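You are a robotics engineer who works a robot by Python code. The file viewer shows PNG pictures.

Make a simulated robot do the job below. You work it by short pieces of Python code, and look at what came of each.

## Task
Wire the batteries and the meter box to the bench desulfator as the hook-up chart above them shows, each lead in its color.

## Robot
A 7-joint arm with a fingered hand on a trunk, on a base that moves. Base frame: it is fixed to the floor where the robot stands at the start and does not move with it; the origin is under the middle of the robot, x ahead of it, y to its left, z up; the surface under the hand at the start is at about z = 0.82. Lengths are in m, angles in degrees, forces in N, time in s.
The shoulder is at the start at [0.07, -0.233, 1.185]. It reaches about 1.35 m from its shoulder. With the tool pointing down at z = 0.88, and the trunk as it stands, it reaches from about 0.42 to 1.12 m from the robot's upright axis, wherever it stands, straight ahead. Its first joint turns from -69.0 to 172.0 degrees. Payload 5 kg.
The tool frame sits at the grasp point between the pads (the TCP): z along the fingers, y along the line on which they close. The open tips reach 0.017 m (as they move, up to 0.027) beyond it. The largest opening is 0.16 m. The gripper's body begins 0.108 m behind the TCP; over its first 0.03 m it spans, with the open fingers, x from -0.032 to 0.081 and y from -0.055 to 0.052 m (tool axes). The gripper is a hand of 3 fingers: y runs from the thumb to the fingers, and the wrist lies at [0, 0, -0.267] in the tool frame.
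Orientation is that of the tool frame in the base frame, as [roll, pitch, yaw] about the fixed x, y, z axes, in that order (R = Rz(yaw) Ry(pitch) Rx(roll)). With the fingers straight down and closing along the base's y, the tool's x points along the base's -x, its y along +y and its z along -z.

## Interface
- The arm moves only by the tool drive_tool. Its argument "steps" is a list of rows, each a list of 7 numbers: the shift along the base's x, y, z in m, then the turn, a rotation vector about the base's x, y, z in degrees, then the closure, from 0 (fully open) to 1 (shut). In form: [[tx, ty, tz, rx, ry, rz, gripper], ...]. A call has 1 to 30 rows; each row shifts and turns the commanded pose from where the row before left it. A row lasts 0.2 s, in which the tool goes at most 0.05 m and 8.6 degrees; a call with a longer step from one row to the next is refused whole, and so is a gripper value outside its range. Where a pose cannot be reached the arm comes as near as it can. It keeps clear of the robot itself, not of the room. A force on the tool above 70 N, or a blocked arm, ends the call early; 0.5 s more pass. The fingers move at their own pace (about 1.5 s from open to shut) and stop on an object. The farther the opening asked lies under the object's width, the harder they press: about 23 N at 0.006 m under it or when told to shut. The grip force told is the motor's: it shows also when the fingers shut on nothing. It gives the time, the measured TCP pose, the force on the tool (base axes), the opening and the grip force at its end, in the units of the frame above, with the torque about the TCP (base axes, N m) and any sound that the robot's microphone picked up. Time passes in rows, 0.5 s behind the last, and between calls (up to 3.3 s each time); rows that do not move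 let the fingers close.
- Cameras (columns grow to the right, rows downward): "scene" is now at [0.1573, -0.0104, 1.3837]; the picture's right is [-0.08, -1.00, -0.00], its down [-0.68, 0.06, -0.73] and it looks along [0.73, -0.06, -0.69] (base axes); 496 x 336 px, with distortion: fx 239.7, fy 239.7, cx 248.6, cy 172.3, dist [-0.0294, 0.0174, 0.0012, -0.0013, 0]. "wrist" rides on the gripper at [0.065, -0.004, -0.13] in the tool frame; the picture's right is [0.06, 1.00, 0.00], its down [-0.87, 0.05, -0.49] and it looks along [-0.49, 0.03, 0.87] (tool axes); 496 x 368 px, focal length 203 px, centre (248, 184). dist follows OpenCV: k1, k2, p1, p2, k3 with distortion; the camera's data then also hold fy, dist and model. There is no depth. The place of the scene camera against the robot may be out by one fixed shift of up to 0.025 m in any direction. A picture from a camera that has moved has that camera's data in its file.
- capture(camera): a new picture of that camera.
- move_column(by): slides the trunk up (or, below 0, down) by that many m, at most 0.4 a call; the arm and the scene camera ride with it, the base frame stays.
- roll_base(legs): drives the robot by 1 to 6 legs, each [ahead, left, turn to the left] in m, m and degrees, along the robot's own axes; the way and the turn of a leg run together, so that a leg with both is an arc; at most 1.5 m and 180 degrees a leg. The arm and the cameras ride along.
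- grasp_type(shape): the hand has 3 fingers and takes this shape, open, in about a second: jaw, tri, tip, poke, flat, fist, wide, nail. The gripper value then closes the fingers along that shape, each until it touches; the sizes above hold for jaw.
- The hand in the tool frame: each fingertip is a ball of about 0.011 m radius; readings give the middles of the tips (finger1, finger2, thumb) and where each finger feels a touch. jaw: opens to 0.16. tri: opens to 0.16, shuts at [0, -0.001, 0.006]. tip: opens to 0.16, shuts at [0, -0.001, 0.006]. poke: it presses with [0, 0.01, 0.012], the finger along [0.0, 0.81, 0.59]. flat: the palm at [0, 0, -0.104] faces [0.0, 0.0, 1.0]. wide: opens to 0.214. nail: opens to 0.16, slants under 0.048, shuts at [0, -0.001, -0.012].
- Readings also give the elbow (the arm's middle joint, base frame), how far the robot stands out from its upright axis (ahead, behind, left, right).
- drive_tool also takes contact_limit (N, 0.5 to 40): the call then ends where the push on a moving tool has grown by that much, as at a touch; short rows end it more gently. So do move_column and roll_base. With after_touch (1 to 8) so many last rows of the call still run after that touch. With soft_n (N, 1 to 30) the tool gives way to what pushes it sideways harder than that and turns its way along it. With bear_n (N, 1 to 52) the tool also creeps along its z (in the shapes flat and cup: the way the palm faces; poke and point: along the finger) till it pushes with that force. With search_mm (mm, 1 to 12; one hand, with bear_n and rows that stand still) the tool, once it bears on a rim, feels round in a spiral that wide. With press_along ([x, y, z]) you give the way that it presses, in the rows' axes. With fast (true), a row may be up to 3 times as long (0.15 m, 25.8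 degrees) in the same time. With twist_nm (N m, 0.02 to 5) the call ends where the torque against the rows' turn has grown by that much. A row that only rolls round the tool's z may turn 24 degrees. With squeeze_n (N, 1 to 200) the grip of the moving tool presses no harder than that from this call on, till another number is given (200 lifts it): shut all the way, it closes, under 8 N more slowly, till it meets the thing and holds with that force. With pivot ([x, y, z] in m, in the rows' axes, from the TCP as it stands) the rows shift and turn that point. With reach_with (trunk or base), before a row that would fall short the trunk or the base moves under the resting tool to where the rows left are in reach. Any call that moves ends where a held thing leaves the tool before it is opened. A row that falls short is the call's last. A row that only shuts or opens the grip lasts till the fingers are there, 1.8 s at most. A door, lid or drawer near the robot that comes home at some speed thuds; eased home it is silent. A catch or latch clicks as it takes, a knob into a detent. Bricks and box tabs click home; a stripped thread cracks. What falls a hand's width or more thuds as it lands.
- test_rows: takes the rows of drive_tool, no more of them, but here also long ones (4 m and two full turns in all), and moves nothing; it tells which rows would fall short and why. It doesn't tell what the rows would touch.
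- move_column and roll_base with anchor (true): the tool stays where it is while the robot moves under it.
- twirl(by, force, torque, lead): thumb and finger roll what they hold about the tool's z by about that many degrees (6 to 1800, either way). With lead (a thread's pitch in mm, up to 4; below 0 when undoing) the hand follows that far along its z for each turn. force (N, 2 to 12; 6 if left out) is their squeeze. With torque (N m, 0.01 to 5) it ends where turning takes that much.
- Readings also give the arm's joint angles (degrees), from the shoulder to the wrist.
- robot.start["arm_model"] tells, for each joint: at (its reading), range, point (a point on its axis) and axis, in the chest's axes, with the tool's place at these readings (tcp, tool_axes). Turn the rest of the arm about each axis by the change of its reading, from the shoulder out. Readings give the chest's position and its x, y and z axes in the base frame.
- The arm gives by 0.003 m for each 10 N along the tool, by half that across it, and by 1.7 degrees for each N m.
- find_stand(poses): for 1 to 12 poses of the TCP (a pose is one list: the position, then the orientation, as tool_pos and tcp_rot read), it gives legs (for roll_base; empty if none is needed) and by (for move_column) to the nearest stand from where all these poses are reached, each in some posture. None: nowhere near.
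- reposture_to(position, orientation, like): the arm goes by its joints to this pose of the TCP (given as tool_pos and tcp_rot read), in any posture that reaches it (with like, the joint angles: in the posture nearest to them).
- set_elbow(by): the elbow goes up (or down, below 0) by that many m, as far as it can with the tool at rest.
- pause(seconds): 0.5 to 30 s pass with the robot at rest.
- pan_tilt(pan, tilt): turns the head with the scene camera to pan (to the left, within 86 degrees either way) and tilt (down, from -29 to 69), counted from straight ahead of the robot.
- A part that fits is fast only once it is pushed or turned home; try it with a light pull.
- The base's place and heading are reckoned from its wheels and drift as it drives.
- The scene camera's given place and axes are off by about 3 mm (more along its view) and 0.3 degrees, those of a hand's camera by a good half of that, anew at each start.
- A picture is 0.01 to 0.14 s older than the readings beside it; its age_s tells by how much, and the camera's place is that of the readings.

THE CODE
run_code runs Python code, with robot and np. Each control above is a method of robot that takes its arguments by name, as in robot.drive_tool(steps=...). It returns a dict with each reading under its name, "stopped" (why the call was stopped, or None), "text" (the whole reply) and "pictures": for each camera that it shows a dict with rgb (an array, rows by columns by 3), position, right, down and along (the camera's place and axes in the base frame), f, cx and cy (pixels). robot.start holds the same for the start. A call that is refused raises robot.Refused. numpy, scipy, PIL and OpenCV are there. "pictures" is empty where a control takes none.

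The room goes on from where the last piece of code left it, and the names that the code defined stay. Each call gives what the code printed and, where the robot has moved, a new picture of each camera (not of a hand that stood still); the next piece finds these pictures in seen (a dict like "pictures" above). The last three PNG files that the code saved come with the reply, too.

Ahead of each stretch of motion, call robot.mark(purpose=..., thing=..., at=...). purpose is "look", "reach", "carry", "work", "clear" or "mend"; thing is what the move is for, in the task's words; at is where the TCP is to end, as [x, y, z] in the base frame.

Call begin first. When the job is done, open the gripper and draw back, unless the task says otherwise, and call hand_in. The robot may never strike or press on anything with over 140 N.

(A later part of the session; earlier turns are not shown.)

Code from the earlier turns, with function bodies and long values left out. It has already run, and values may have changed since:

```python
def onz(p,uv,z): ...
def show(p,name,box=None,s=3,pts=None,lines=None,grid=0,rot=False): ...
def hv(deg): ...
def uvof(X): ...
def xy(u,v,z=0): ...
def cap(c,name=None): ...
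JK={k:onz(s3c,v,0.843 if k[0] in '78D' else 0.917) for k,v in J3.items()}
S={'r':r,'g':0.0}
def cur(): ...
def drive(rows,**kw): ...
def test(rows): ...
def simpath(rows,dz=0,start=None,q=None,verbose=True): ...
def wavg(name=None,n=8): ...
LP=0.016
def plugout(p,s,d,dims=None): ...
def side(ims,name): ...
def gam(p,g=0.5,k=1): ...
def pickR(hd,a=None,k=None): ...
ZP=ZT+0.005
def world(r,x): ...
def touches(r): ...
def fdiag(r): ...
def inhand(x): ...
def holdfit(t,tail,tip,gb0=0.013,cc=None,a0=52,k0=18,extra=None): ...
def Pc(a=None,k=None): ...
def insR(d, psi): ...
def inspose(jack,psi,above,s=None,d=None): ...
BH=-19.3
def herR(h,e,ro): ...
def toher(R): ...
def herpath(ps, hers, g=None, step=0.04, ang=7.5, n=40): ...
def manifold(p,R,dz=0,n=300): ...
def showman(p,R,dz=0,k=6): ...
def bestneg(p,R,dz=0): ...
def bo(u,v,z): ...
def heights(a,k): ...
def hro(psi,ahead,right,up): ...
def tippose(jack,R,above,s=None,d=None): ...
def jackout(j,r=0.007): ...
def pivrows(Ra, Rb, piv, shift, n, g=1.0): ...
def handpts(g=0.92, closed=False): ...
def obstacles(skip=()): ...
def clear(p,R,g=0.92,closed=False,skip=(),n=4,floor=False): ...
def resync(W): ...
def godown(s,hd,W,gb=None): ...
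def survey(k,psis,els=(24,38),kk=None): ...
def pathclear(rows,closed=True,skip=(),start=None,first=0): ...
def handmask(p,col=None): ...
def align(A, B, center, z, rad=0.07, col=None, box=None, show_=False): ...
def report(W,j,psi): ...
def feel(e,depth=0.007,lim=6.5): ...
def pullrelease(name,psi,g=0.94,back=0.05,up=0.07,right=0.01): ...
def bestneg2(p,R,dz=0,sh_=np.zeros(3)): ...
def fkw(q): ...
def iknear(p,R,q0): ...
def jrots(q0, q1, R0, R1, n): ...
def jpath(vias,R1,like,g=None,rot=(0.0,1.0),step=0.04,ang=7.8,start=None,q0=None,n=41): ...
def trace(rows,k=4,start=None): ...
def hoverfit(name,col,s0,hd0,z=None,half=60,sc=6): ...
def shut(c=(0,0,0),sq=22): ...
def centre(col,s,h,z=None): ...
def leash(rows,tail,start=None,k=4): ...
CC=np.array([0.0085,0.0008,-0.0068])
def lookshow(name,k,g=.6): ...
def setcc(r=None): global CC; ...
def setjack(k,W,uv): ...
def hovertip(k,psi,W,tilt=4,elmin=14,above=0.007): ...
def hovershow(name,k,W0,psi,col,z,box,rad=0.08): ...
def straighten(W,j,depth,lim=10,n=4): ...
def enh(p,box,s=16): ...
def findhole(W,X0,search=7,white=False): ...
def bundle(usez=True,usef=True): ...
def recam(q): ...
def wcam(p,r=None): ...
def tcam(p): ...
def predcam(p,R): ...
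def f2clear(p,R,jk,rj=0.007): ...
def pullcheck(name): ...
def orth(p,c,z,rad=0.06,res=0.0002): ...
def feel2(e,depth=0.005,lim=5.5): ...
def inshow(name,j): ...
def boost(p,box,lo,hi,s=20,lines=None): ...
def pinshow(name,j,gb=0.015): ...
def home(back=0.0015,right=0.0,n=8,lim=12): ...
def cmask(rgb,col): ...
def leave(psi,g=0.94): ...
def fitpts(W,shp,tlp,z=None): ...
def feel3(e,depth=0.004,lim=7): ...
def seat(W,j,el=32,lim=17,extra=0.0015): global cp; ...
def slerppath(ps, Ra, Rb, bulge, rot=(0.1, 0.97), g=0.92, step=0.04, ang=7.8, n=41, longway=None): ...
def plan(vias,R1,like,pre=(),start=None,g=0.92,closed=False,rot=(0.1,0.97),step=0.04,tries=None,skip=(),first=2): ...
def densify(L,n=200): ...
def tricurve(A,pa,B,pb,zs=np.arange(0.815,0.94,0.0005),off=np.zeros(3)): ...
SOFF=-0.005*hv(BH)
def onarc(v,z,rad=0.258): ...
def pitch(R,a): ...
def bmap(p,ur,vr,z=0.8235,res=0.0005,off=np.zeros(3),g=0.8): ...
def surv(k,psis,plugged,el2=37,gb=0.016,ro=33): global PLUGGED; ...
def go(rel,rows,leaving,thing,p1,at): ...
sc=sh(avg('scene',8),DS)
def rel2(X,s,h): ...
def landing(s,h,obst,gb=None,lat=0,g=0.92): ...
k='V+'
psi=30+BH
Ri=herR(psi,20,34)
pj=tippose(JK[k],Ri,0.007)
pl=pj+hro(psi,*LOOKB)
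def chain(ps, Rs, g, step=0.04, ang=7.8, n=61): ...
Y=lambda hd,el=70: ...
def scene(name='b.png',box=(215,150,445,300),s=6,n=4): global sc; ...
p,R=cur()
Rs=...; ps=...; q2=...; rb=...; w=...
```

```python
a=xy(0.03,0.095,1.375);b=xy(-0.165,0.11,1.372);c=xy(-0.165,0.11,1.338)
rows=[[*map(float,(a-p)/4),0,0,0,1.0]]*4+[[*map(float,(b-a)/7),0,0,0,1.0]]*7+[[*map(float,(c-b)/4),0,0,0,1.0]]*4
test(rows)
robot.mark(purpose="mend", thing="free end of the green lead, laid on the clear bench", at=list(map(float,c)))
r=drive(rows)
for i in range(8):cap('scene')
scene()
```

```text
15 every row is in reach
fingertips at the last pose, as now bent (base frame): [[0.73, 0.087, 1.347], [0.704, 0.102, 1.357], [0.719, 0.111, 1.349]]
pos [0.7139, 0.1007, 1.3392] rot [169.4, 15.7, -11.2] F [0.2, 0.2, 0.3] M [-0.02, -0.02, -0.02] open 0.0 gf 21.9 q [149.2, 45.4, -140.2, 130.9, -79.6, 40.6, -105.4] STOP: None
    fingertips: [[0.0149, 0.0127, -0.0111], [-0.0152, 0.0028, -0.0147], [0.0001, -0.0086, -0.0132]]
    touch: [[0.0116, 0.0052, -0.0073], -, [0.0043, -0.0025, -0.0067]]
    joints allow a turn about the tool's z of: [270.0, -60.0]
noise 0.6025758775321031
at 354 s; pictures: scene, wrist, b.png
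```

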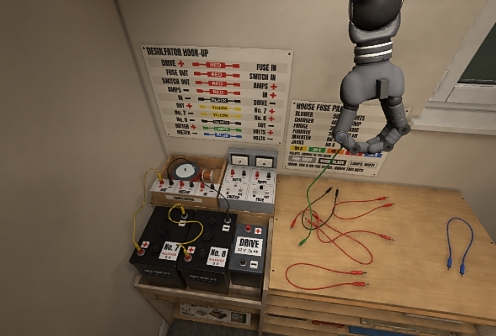

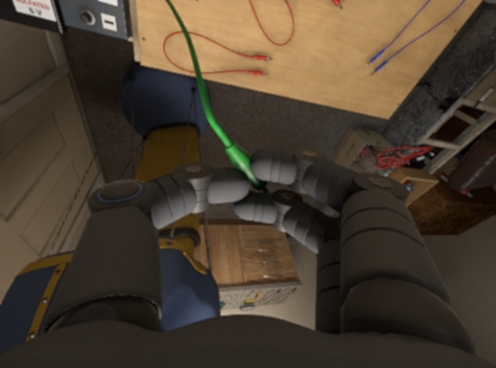

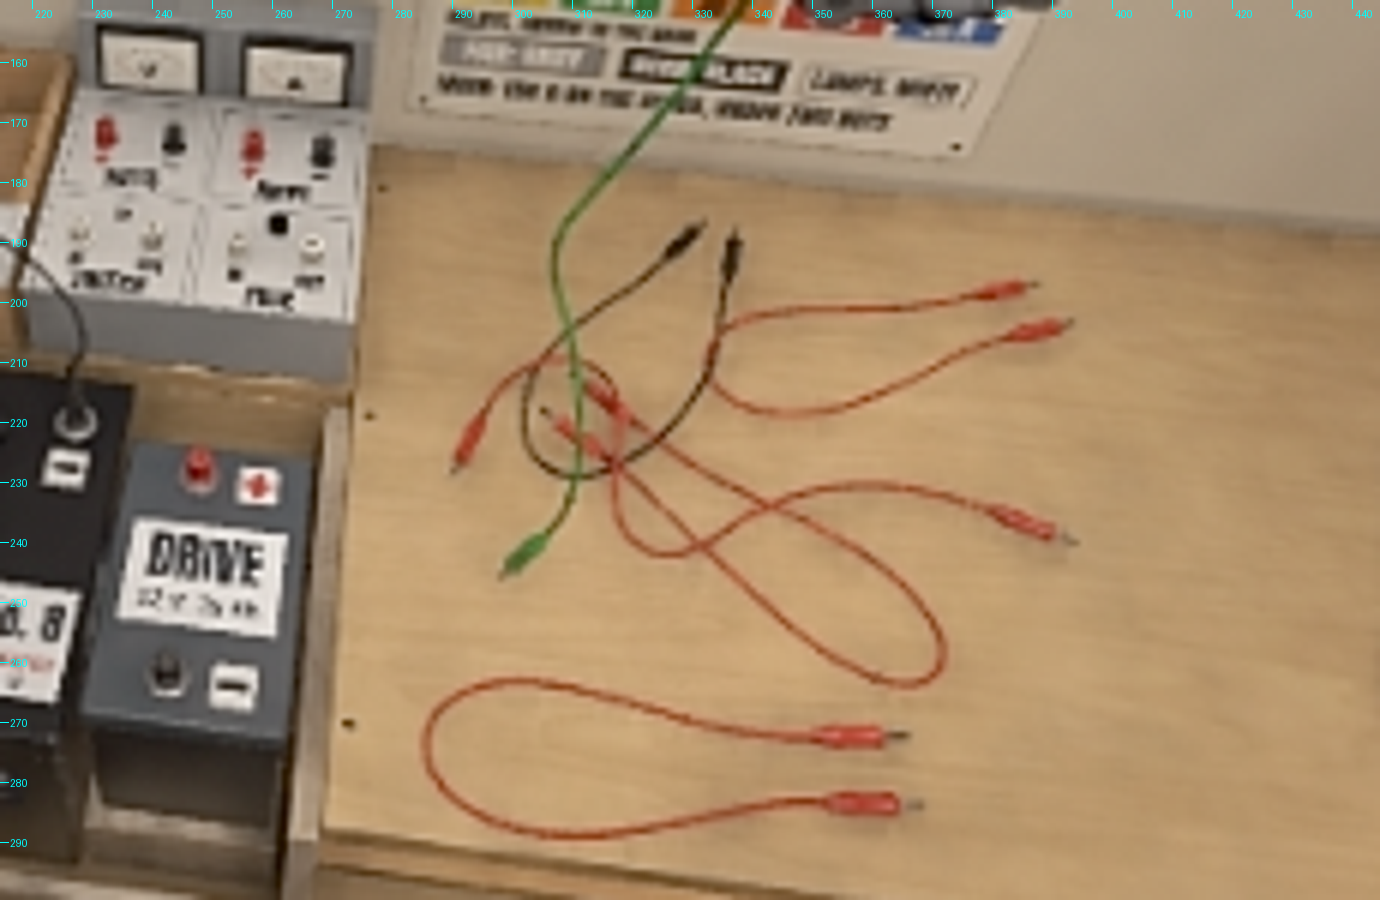

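```python
p,R=cur()
ps=[p,xy(-0.095,0.18,1.335),xy(-0.055,0.22,1.27),xy(0.02,0.29,1.18),pl+bo(-0.095,-0.085,0.07),pl]
Rs=[R,Y(228,72),Y(250,80),herR(48+BH,68,5),herR(35+BH,38,24),Ri]
rb=chain(ps,Rs,1.0,step=0.028);q2,w=simpath(rb,verbose=False);print(len(rb),np.round(q2),w,pathclear(rb));test(rb);trace(rb,2)
robot.mark(purpose="carry", thing="green lead's plug to VOLTS +", at=list(map(float,pj)))
r=drive(rb[:11]);scene()
```

```text
24 [  74.   41. -115.  102.   23.  -50. -151.] (np.float64(6.065796379828055e-16), np.float64(3.365166249530688)) (23, ('meters', (0.0319, 'f2m')))
24 every row is in reach
fingertips at the last pose, as now bent (base frame): [[1.171, 0.314, 1.026], [1.156, 0.336, 1.009], [1.164, 0.339, 1.026]]
   1 [-0.14  0.14  1.34] head -136 el 71 roll -145
   3 [-0.1   0.18  1.34] head -132 el 72 roll -144
   5 [-0.07  0.21  1.3 ] head -121 el 76 roll -146
   7 [-0.05  0.23  1.26] head -100 el 83 roll -137
   9 [-0.02  0.26  1.22] head 30 el 83 roll -15
   11 [0.01 0.29 1.19] head 48 el 70 roll 4
   13 [0.05 0.32 1.15] head 46 el 58 roll 10
   15 [0.08 0.35 1.12] head 41 el 47 roll 17
   17 [0.11 0.38 1.09] head 35 el 39 roll 23
   19 [0.14 0.41 1.06] head 33 el 32 roll 28
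   21 [0.18 0.44 1.04] head 31 el 25 roll 31
   23 [0.21 0.47 1.02] head 30 el 20 roll 34
pos [0.9168, 0.2014, 1.2031] rot [179.1, -12.7, 26.2] F [0.3, -0.4, -0.3] M [-0.01, 0.05, -0.03] open 0.0 gf 21.6 q [124.9, 48.7, -126.9, 124.6, -61.5, 3.2, -133.9] STOP: None
    fingertips: [[0.0149, 0.0127, -0.0111], [-0.0152, 0.0028, -0.0147], [0.0001, -0.0086, -0.0132]]
    touch: [[0.0109, 0.0046, -0.0059], -, [0.004, -0.0023, -0.0078]]
    joints allow a turn about the tool's z of: [310.0, -40.0]
noise 0.940346250555664
at 357 s; pictures: scene, wrist, b.png
```

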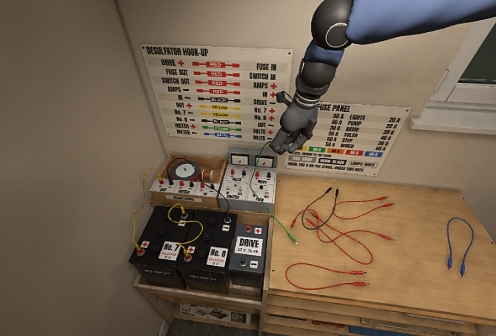

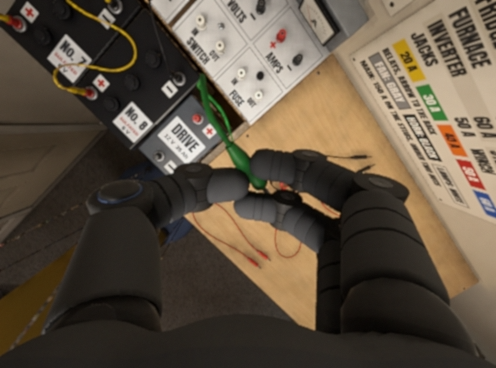

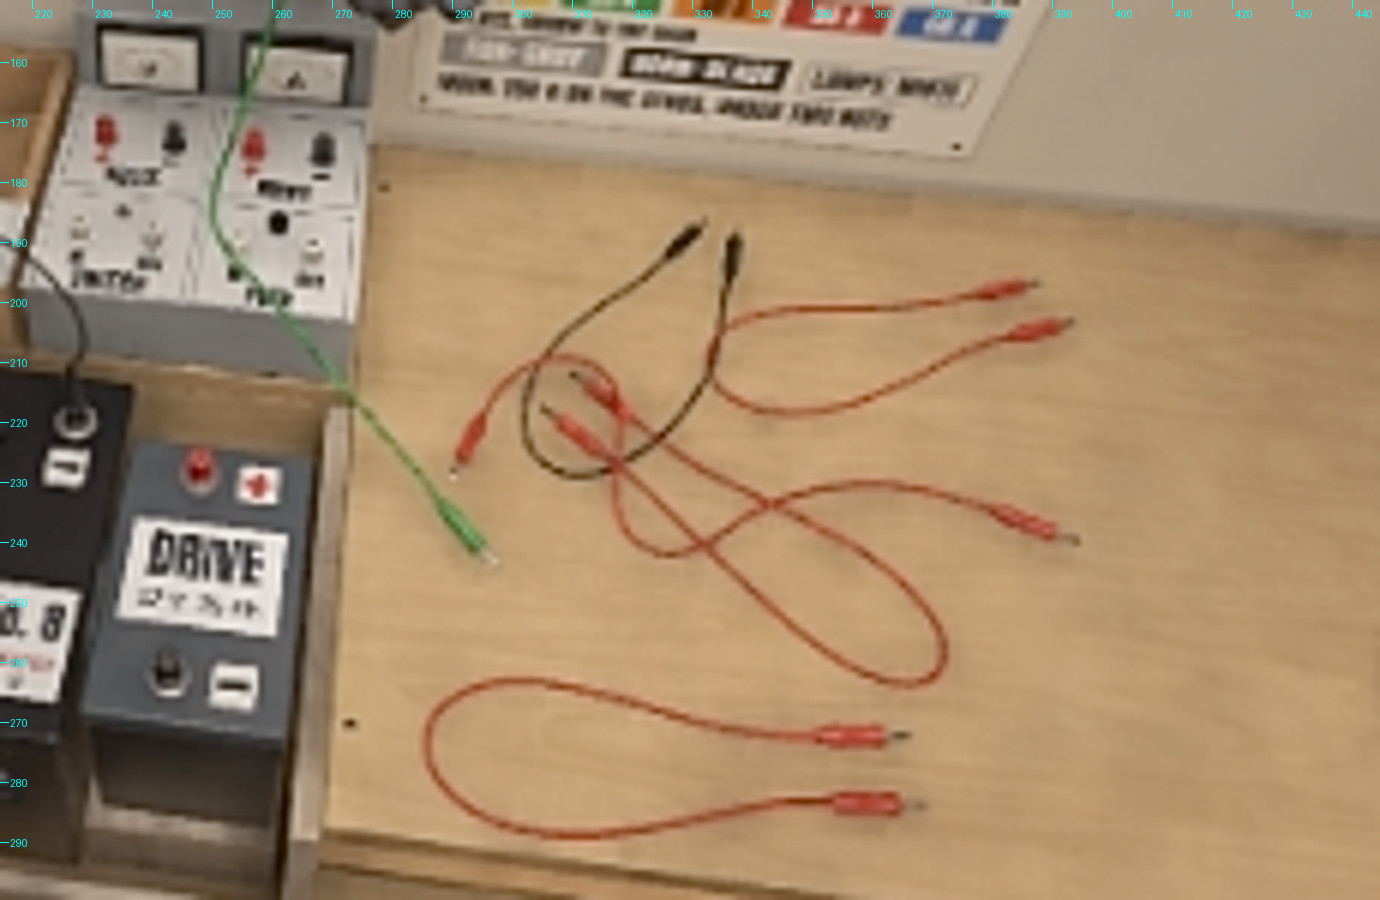

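```python
import inspect
robot.mark(purpose="carry", thing="green lead's plug to VOLTS+", at=list(map(float,pj)))
r=drive(rb[11:])
W=lookshow('g1look',k)
print(S['r']['text'])
```

```text
pos [1.1751, 0.3358, 1.0119] rot [-123.0, -51.2, -52.6] F [-0.6, 0.2, -0.3] M [-0.01, 0.03, 0.01] open 0.0 gf 21.9 q [81.2, 38.5, -124.5, 102.9, 25.0, -52.4, -145.2] STOP: None
    fingertips: [[0.0149, 0.0127, -0.0111], [-0.0152, 0.0028, -0.0147], [0.0001, -0.0086, -0.0132]]
    touch: [[0.0104, 0.0051, -0.0064], -, [0.0048, -0.0016, -0.0072]]
    joints allow a turn about the tool's z of: [360.0, -40.0]
jack predicted [285.6173 241.5613]
clock: 360.1
tool_pos: [1.1751, 0.3358, 1.0119]
tcp_rot: [-123.0, -51.2, -52.6]
ft_force: [-0.6, 0.2, -0.3]
moment: [-0.01, 0.03, 0.01]
opening: 0.0
gripper_force: 21.9
shape: nail
fingertips: [[0.0149, 0.0127, -0.0111], [-0.0152, 0.0028, -0.0147], [0.0001, -0.0086, -0.0132]]
touch: [[0.0104, 0.0051, -0.0064], -, [0.0048, -0.0016, -0.0072]]
joint angles: [81.2, 38.5, -124.5, 102.9, 25.0, -52.4, -145.2]
elbow: [0.7492, -0.0983, 1.3911]
joints allow a turn about the tool's z of: [360.0, -40.0]
trunk travel left (down, up): [-0.876, 0.064]
robot x, y, heading: [0.228, 0.4598, -0.1]
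stands out: [0.954, 0.28, 0.28, 0.663]
chest position: [0.2381, 0.4561, 1.4837]
chest axes: [[1.0, 0.0015, -0.0046], [-0.0014, 1.0, 0.004], [0.0046, -0.0039, 1.0]]
head pan, tilt: [-12.0, 44.0]
at 360 s; pictures: scene, wrist, a.png
```

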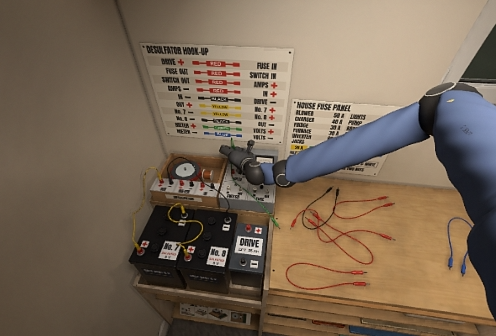

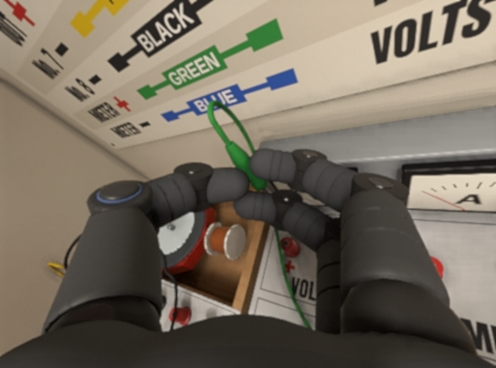

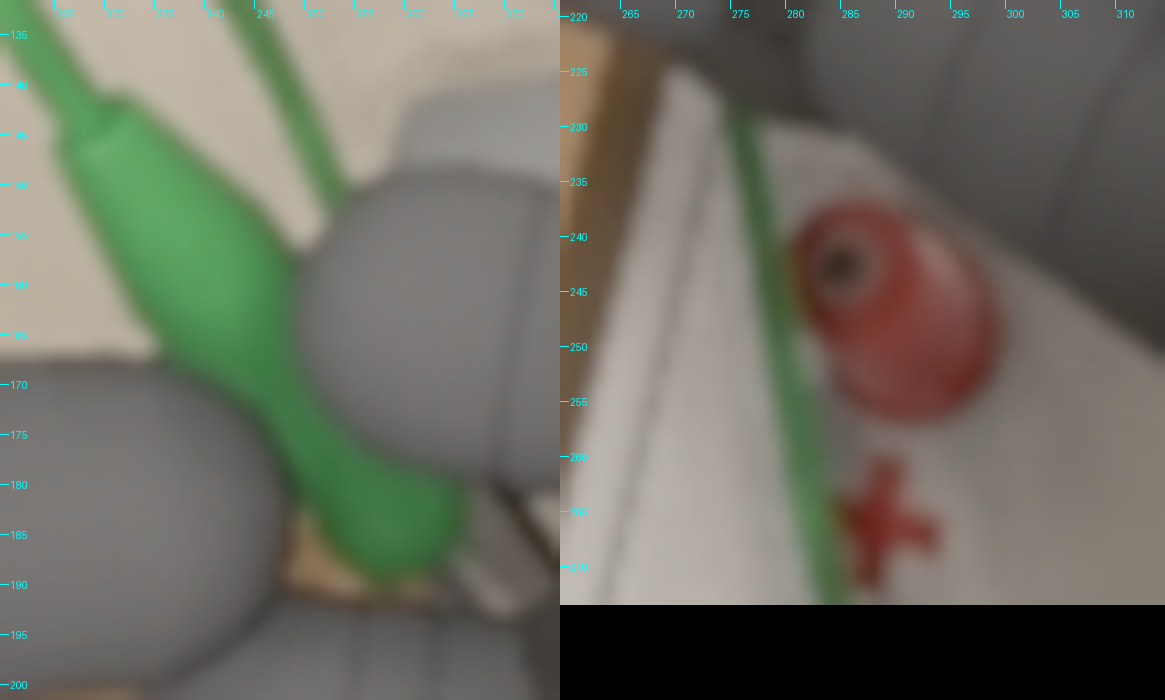

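```python
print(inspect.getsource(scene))
Sx=scene('g1s',(215,130,325,260),8,12)
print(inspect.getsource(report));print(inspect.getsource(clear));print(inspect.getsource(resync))
```

```text
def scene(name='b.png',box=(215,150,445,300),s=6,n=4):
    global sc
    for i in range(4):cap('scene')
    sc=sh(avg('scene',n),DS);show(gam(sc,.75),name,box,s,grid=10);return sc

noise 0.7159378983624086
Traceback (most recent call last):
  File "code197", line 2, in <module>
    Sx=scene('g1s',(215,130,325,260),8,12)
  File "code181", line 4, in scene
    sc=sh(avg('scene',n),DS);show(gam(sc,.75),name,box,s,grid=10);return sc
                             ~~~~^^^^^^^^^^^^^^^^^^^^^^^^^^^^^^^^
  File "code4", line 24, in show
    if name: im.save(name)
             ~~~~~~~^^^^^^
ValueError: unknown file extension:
at 360 s; pictures: none, as the robot has not moved
```

```python
Sx=scene('b.png',(215,130,325,260),8,12)
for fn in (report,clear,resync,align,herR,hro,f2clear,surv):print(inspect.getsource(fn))
```

```text
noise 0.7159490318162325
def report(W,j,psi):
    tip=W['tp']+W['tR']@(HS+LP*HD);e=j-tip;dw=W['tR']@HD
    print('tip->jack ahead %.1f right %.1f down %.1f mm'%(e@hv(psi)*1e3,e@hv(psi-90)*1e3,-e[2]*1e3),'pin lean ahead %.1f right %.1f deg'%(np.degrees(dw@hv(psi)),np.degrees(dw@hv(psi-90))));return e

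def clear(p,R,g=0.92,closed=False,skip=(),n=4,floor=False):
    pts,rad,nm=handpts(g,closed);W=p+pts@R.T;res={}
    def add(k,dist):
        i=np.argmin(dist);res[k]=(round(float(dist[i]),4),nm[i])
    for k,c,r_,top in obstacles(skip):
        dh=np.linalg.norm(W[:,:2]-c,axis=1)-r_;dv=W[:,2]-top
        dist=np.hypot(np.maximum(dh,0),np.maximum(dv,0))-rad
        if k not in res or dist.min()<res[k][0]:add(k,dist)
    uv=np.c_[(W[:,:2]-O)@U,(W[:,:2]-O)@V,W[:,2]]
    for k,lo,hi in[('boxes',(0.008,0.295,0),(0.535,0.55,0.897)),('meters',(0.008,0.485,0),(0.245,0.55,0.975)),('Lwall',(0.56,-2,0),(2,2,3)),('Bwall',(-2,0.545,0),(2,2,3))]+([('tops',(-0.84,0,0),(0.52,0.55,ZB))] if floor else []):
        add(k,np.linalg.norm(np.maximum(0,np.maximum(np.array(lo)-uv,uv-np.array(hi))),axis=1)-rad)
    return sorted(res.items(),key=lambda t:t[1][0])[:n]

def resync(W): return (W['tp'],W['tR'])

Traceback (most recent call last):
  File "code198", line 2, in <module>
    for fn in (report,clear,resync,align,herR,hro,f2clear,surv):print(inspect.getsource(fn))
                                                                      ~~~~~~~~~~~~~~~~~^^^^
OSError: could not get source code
at 360 s; pictures: b.png
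```

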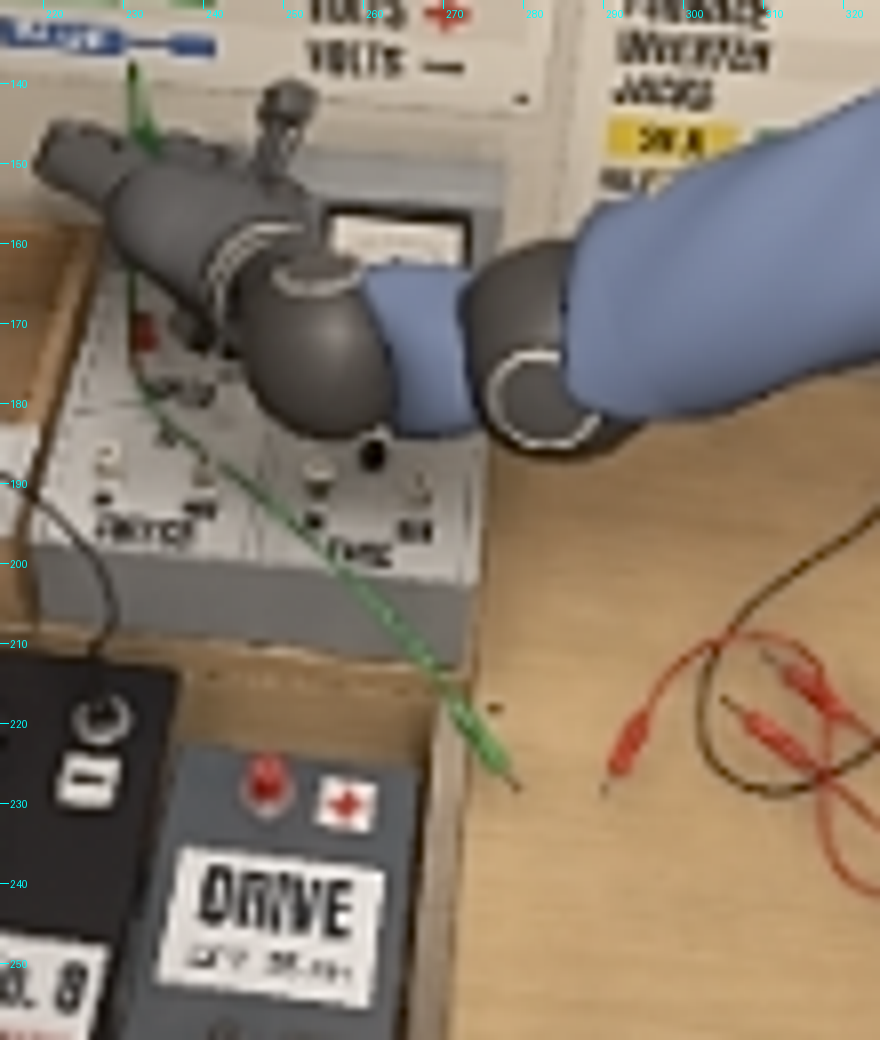

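```python
for px in [(271,219),(276,227),(278.5,229)]:
    print(uvof(onz(sc,px,ZP)+SOFF))
setcc(); HS,HD=holdfit(tcam(W),np.array([229.3,143.8]),None,gb0=.017,extra=np.array([258.7,182.8]),a0=75,k0=33)
setjack(k,W,(285.3,242.6)); W0=W
rows,ph,Ri=hovertip(k,psi,W,tilt=3,above=0.006)
test(rows)
side([show(gam(W,.6),None,(218,130,284,206),10,grid=5,lines=list(plugout(tcam(W),HS,HD)))],'a.png')
```

```text
[0.0196 0.2735 0.8255]
[-0.0028  0.2376  0.8255]
[-0.0131  0.2296  0.8255]
hold [ 0.0084  0.0019 -0.0064 74.3219 33.606   0.0158] res [ 1.   1.   0.5 -0.6 -0.2  0.2 -0.4  0.4] tip [-0.0171  0.0188  0.0022]
V+ moved mm [-1.   0.5  0. ]
el 19 [('boxes', (0.0002, 'f2p')), ('V-', (0.007, 'f1m')), ('SWO', (0.0117, 'f2p')), ('meters', (0.0194, 'f1d'))]
5 every row is in reach
fingertips at the last pose, as now bent (base frame): [[1.16, 0.328, 0.957], [1.145, 0.35, 0.939], [1.153, 0.353, 0.957]]
at 360 s; pictures: scene, wrist, a.png
```

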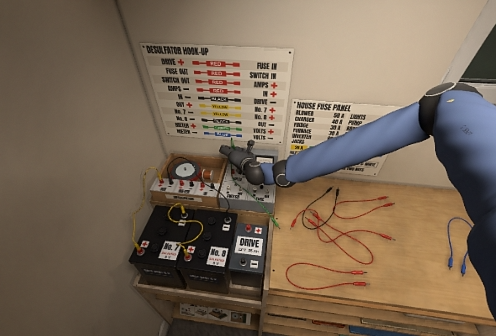

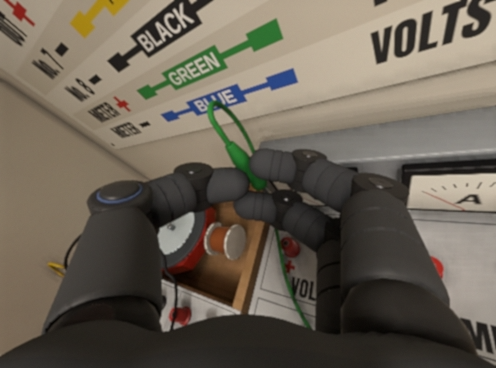

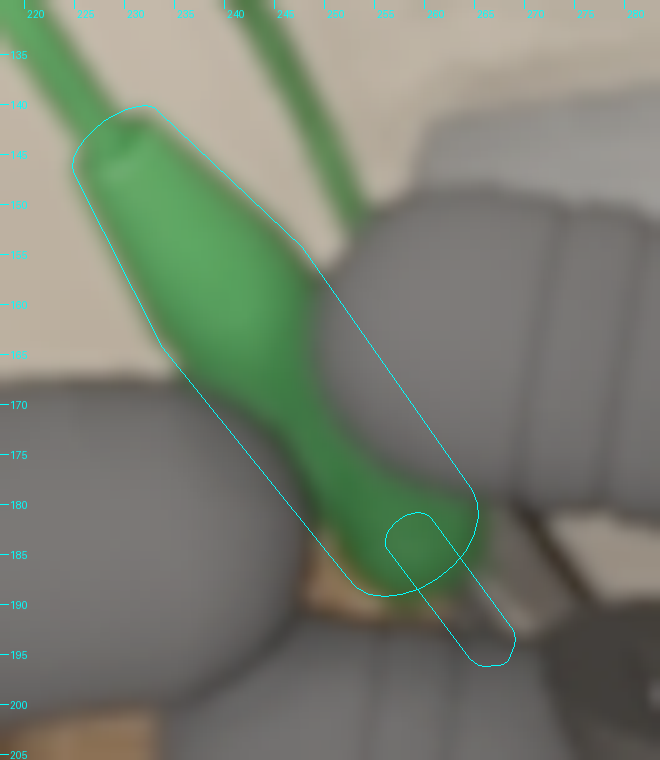

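```python
for tl in (3,5,7,9):
    a=np.degrees(np.arccos(HD[2]));kk=np.degrees(np.arctan2(HD[1],-HD[0]));R_=herR(psi,90-a+tl,kk)
    print(tl,clear(tippose(JK[k],R_,-0.0045),R_,closed=True,skip=(k,)))
```

```text
3 [('boxes', (0.0017, 'f2p')), ('V-', (0.0084, 'f1m')), ('SWO', (0.0129, 'f2p')), ('meters', (0.0194, 'f1d'))]
5 [('boxes', (0.0039, 'f2p')), ('V-', (0.0094, 'f1m')), ('SWO', (0.0158, 'f2p')), ('meters', (0.0183, 'f1d'))]
7 [('boxes', (0.0061, 'f2p')), ('V-', (0.0102, 'f1m')), ('meters', (0.0173, 'f1d')), ('SWO', (0.0185, 'f2p'))]
9 [('boxes', (0.0082, 'f2p')), ('V-', (0.011, 'f1m')), ('meters', (0.0163, 'f1d')), ('SWO', (0.0214, 'f2p'))]
at 360 s; pictures: none, as the robot has not moved
```

```python
rows,ph,Ri=hovertip(k,psi,W,tilt=5,above=0.006)
robot.mark(purpose="carry", thing="green lead's plug to VOLTS+", at=list(map(float,ph)))
r=drive(rows)
METB=(0.015,0.24,0.305,0.48)
W,j,e=hovershow('g1hov',k,W0,psi,'green',0.896,METB,0.08)
```

```text
el 21 [('boxes', (0.0024, 'f2p')), ('V-', (0.0079, 'f1m')), ('SWO', (0.0147, 'f2p')), ('meters', (0.0183, 'f1d'))]
pos [1.166, 0.3459, 0.947] rot [-124.8, -51.2, -50.9] F [-1.1, 0.1, 0.0] M [0.0, 0.04, 0.02] open 0.0 gf 21.8 q [76.9, 35.4, -126.6, 98.5, 30.1, -51.5, -147.4] STOP: None
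    fingertips: [[0.0149, 0.0127, -0.0111], [-0.0152, 0.0028, -0.0147], [0.0001, -0.0086, -0.0132]]
    touch: [[0.0111, 0.005, -0.0059], -, [0.0035, -0.0014, -0.0086]]
    joints allow a turn about the tool's z of: [360.0, -40.0]
align mm [ 0.73 -0.5   0.  ] ncc 0.89 n 2347
tip->jack ahead 1.2 right -3.4 down 9.9 mm pin lean ahead -5.2 right 0.2 deg
at 362 s; pictures: scene, wrist, a.png
```

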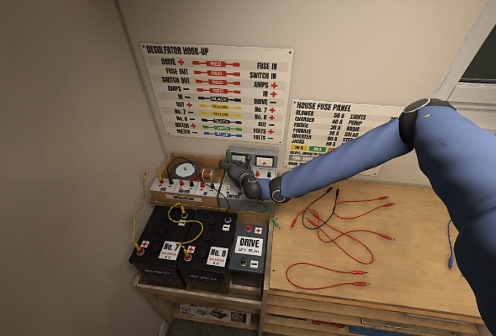

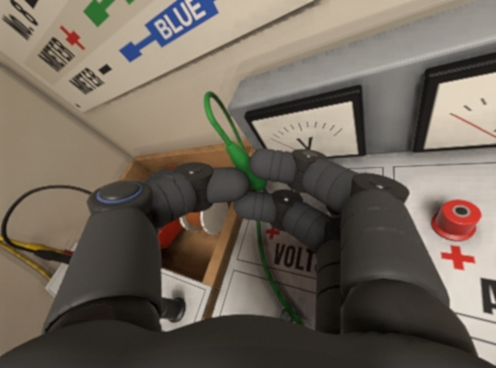

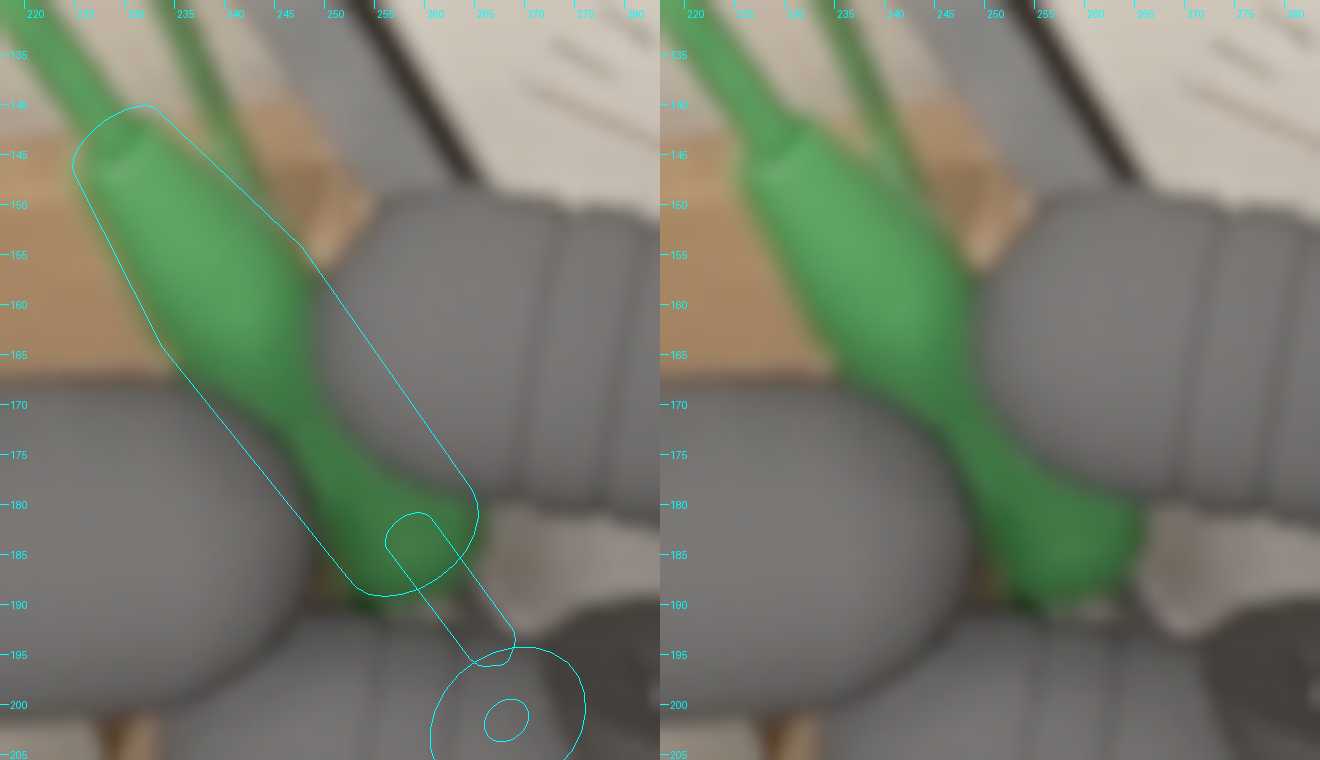

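```python
robot.mark(purpose="work", thing="press the green plug into VOLTS+", at=list(map(float,cur()[0]+e-[0,0,0.017])))
r=feel3(e,0.0045)
W=wavg('g1in',12);dx=align(W0,W,JK[k],0.896,0.08,'green',METB);j=JK[k]+dx
W=inshow('g1in',j)
```

```text
pos [1.1661, 0.3512, 0.9373] rot [-124.8, -51.0, -50.8] F [0.6, 0.3, 2.9] M [0.0, -0.01, 0.0] open 0.0 gf 21.6 q [76.2, 34.3, -127.1, 97.1, 30.7, -51.4, -147.2] STOP: stopped in row 10: the force on the tool changed by as much as was asked; the commanded pose now lies on the row's line, as far along as the tool got
    fingertips: [[0.0153, 0.0111, -0.0114], [-0.0152, 0.0028, -0.0147], [0.0001, -0.0086, -0.0132]]
    touch: [[0.0111, 0.0053, -0.0052], -, [0.0029, -0.0031, -0.0078]]
    joints allow a turn about the tool's z of: [360.0, -40.0]
    stopped in row 10: the force on the tool changed by as much as was asked; the commanded pose now lies on the row's line, as far along as the tool got
align mm [-0.16  0.71  0.  ] ncc 0.90 n 1995
tip->jack ahead -1.1 right 0.7 down 1.3 mm pin lean ahead -5.3 right 0.1 deg
(np.float64(4.3), 'f2d')
at 364 s; pictures: scene, wrist, a.png
```

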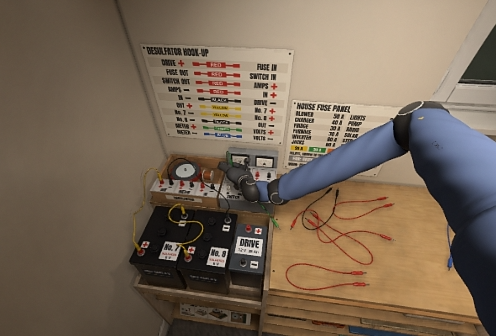

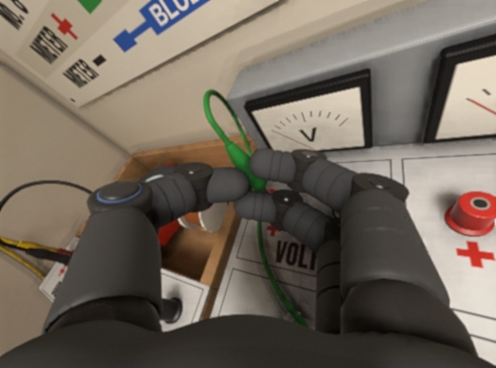

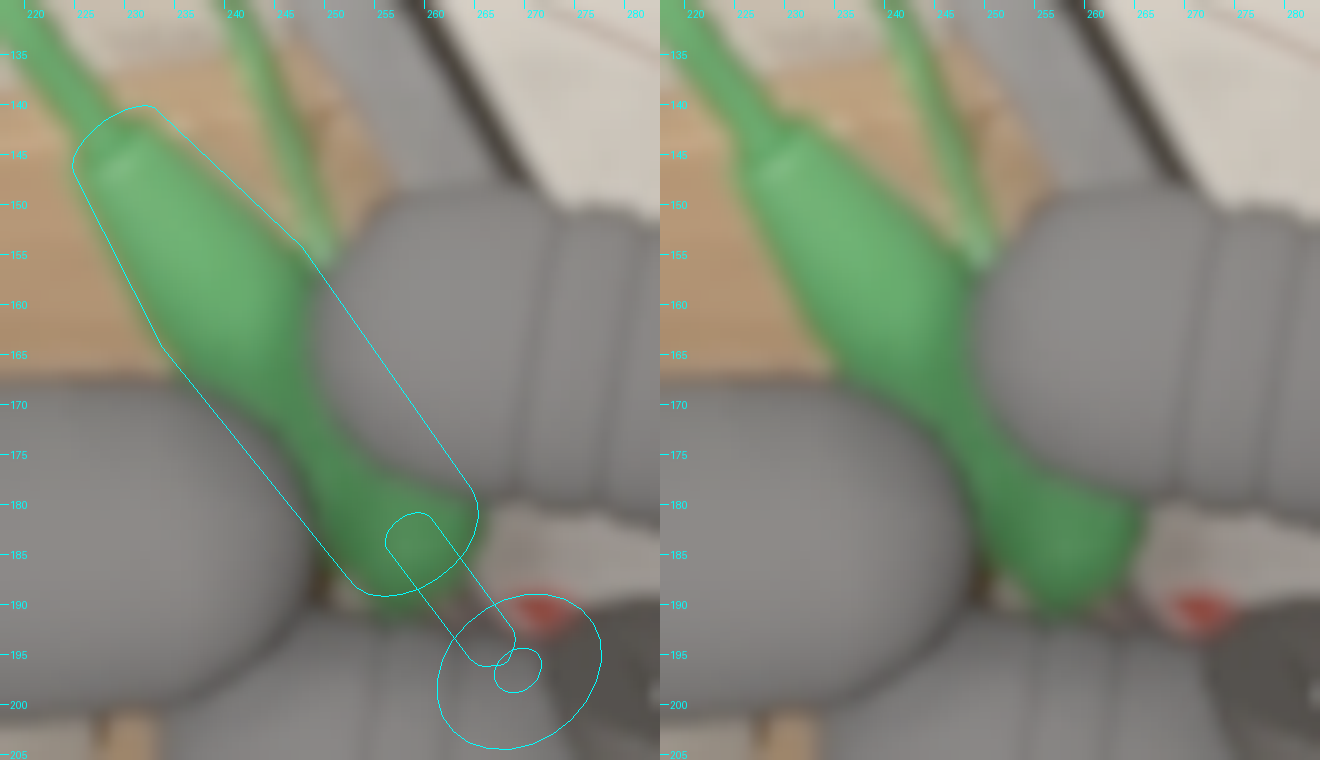

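```python
def nudge(ah,ri,depth=0.006,lim=6,up=0.001):
    b=hro(psi,ah,ri,0)
    rows=[[float(b[0]),float(b[1]),up,0,0,0,1.0]]+[[0,0,-0.001,0,0,0,1.0]]*int(round((depth+up)/0.001))
    return drive(rows,contact_limit=lim)
def realign(name,col,z=0.896,box=None,rad=0.08):
    global W,j
    W=wavg(name,12);dx=align(W0,W,JK[k],z,rad,col,box);j=JK[k]+dx
    report(W,j,psi);print(f2clear(W['tp'],W['tR'],j))
    side([show(gam(W,.5),None,(218,130,284,206),10,grid=5,lines=jackout(j)[:2]+list(plugout(tcam(W),HS,HD))),show(gam(W,.5),None,(218,130,284,206),10,grid=5)],'a.png')
r=nudge(-0.0013,0.0008,0.006,6)
realign('g1in2','green',box=METB)
```

```text
pos [1.1659, 0.3503, 0.9387] rot [-124.7, -51.2, -50.8] F [1.1, 1.0, 0.8] M [0.02, -0.04, 0.02] open 0.0 gf 21.9 q [76.1, 34.5, -127.1, 97.2, 31.0, -51.3, -147.4] STOP: stopped in row 6: the force on the tool changed by as much as was asked; the commanded pose now lies on the row's line, as far along as the tool got
    fingertips: [[0.0153, 0.0111, -0.0114], [-0.0152, 0.0028, -0.0147], [0.0001, -0.0086, -0.0132]]
    touch: [[0.0109, 0.0048, -0.0069], -, [0.0043, -0.0018, -0.0078]]
    joints allow a turn about the tool's z of: [360.0, -40.0]
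    stopped in row 6: the force on the tool changed by as much as was asked; the commanded pose now lies on the row's line, as far along as the tool got
align mm [0.34 0.65 0.  ] ncc 0.90 n 2014
tip->jack ahead -0.1 right -0.1 down 1.1 mm pin lean ahead -5.2 right 0.2 deg
(np.float64(4.8), 'f2d')
at 366 s; pictures: scene, wrist, a.png
```

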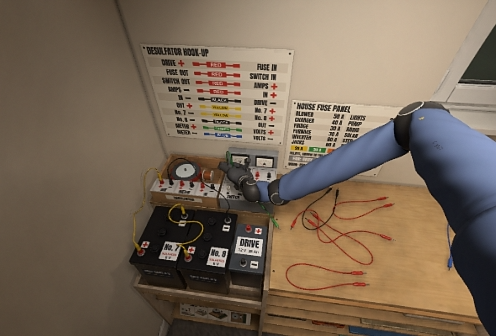

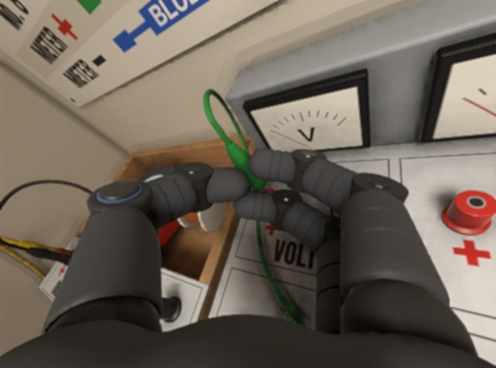

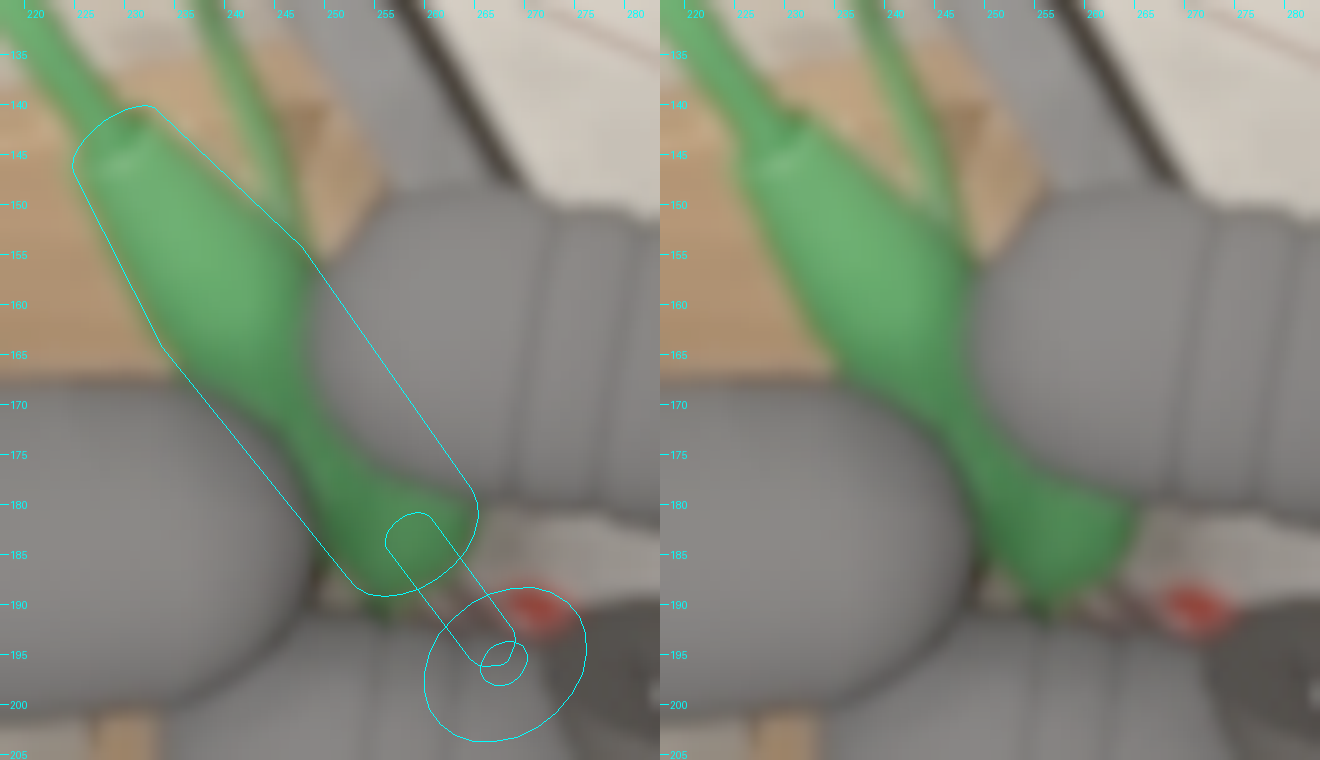

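```python
r=nudge(0.0016,-0.0004,0.005,7,up=0.0)
realign('g1in3','green',box=METB)
```

```text
pos [1.1641, 0.3521, 0.935] rot [-124.8, -51.2, -50.8] F [0.9, 0.1, 4.6] M [-0.07, 0.04, -0.02] open 0.0 gf 21.8 q [75.9, 34.2, -127.1, 96.8, 31.0, -51.4, -147.4] STOP: None
    fingertips: [[0.0153, 0.0111, -0.0114], [-0.0145, 0.0017, -0.0156], [0.0001, -0.0086, -0.0132]]
    touch: [[0.0107, 0.0049, -0.0053], [-0.011, 0.0061, -0.0097], [0.0033, -0.0034, -0.0087]]
    joints allow a turn about the tool's z of: [360.0, -40.0]
align mm [-0.77  0.61 -0.  ] ncc 0.89 n 1868
tip->jack ahead 0.1 right 1.6 down -1.8 mm pin lean ahead -5.2 right 0.2 deg
(np.float64(3.0), 'f2d')
at 367 s; pictures: scene, wrist, a.png
```

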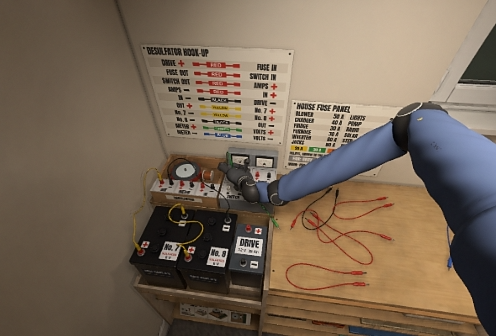

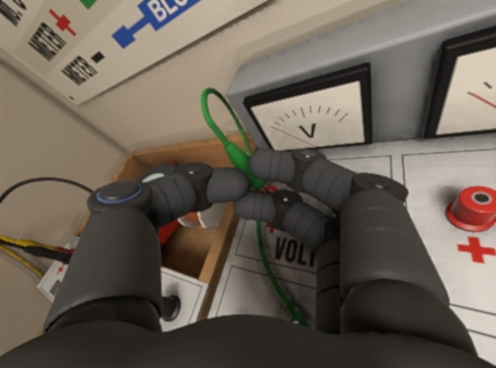

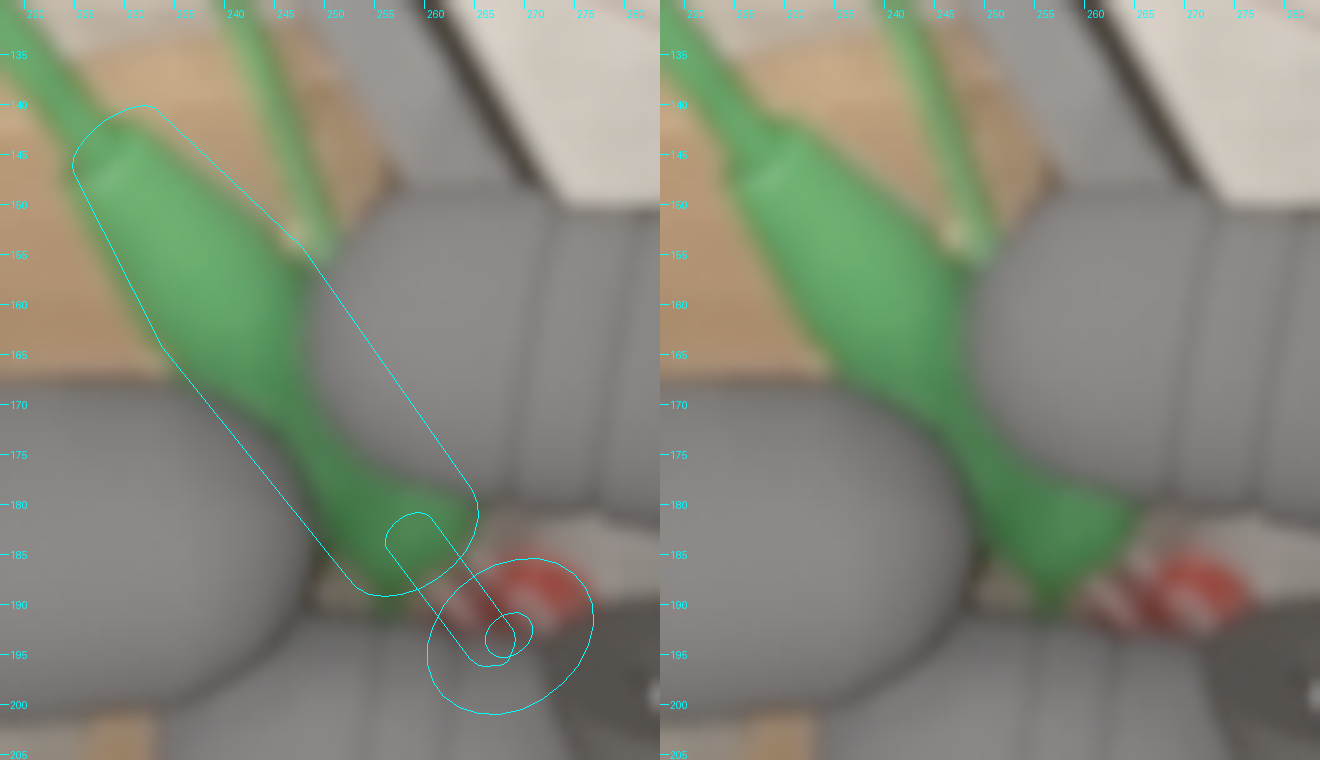

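```python
W=wavg('g1in3',30)
t=touches(S['r']);print(t)
for x in t:
    if x is not None:
        pw=W['tp']+W['tR']@np.array(x);print('touch rel jack',np.round([(pw-j)@hv(psi)*1e3,(pw-j)@hv(psi-90)*1e3,(pw-j)[2]*1e3],1))
side([show(gam(W,.5),None,(246,172,284,206),18,grid=5,lines=jackout(j)[:2]),show(gam(W,.5),None,(246,172,284,206),18,grid=5)],'a.png')
s_,d_=holdfit(tcam(W),np.array([228.0,144.3]),None,gb0=.015,extra=np.array([257.8,181.3]),a0=75,k0=33)
tip=W['tp']+W['tR']@(s_+LP*d_);e_=j-tip;print(e_@hv(psi)*1e3,e_@hv(psi-90)*1e3,-e_[2]*1e3)
```

```text
[[0.0107, 0.0049, -0.0053], [-0.011, 0.0061, -0.0097], [0.0033, -0.0034, -0.0087]]
touch rel jack [ 3.9  2.1 29.7]
touch rel jack [-6.9 -8.9 13.7]
touch rel jack [ 0.2 -8.9 29.4]
hold [ 0.0083  0.0018 -0.0064 71.0425 34.1504  0.0147] res [ 0.8  0.8  0.3 -0.2 -0.1  0.1 -0.3  0.3] tip [-0.0158  0.0181  0.0035]
-1.7034149689049494 1.4858074504572871 -0.8550067018679997
at 367 s; pictures: a.png
```

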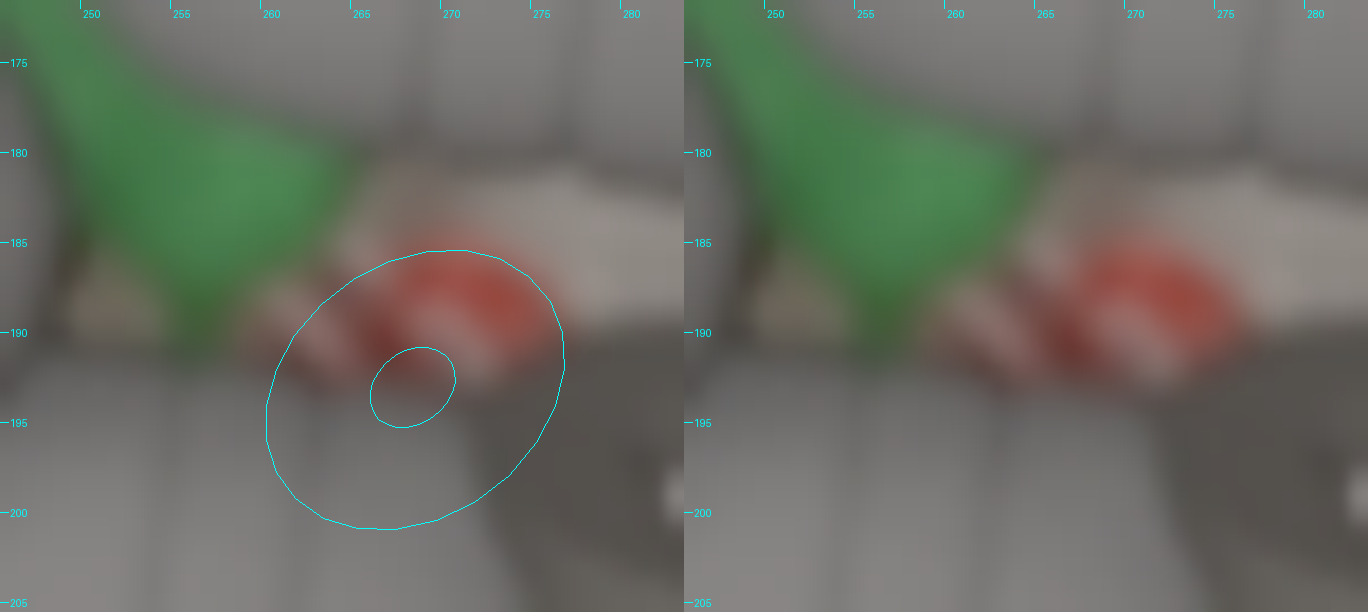

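```python
HS,HD=s_,d_
cp=HS-(HS-CC)@HD*HD;p,R=resync(W);R2=herR(psi,27,toher(R)[2])
rows=pivrows(R,R2,cp,hro(psi,-0.0005,0.0018,-0.002),3)+[[0,0,-0.001,0,0,0,1.0]]*2
r=drive(rows,contact_limit=8)
W=wavg('g1in4',12);dx=align(W0,W,JK[k],0.896,0.08,'green',METB);j=JK[k]+dx
W=pinshow('g1in4',j)
```

```text
pos [1.1648, 0.3496, 0.9324] rot [-133.0, -48.1, -44.7] F [-0.5, 1.3, 0.4] M [0.04, -0.05, -0.02] open 0.0 gf 21.8 q [76.5, 36.2, -122.0, 98.4, 15.5, -50.8, -139.5] STOP: stopped in row 5: the force on the tool changed by as much as was asked; the commanded pose now lies on the row's line, as far along as the tool got
    fingertips: [[0.015, 0.0099, -0.0117], [-0.0145, 0.0017, -0.0156], [0.0001, -0.0086, -0.0132]]
    touch: [[0.0115, 0.0045, -0.0085], -, [0.0026, -0.0034, -0.0079]]
    joints allow a turn about the tool's z of: [350.0, -50.0]
    stopped in row 5: the force on the tool changed by as much as was asked; the commanded pose now lies on the row's line, as far along as the tool got
align mm [-0.32  0.48 -0.  ] ncc 0.88 n 1811
pinch rel jack mm: ahead 2.8 right 0.5 up 26.7 (np.float64(3.0), 'f2d')
at 369 s; pictures: scene, wrist, a.png
```

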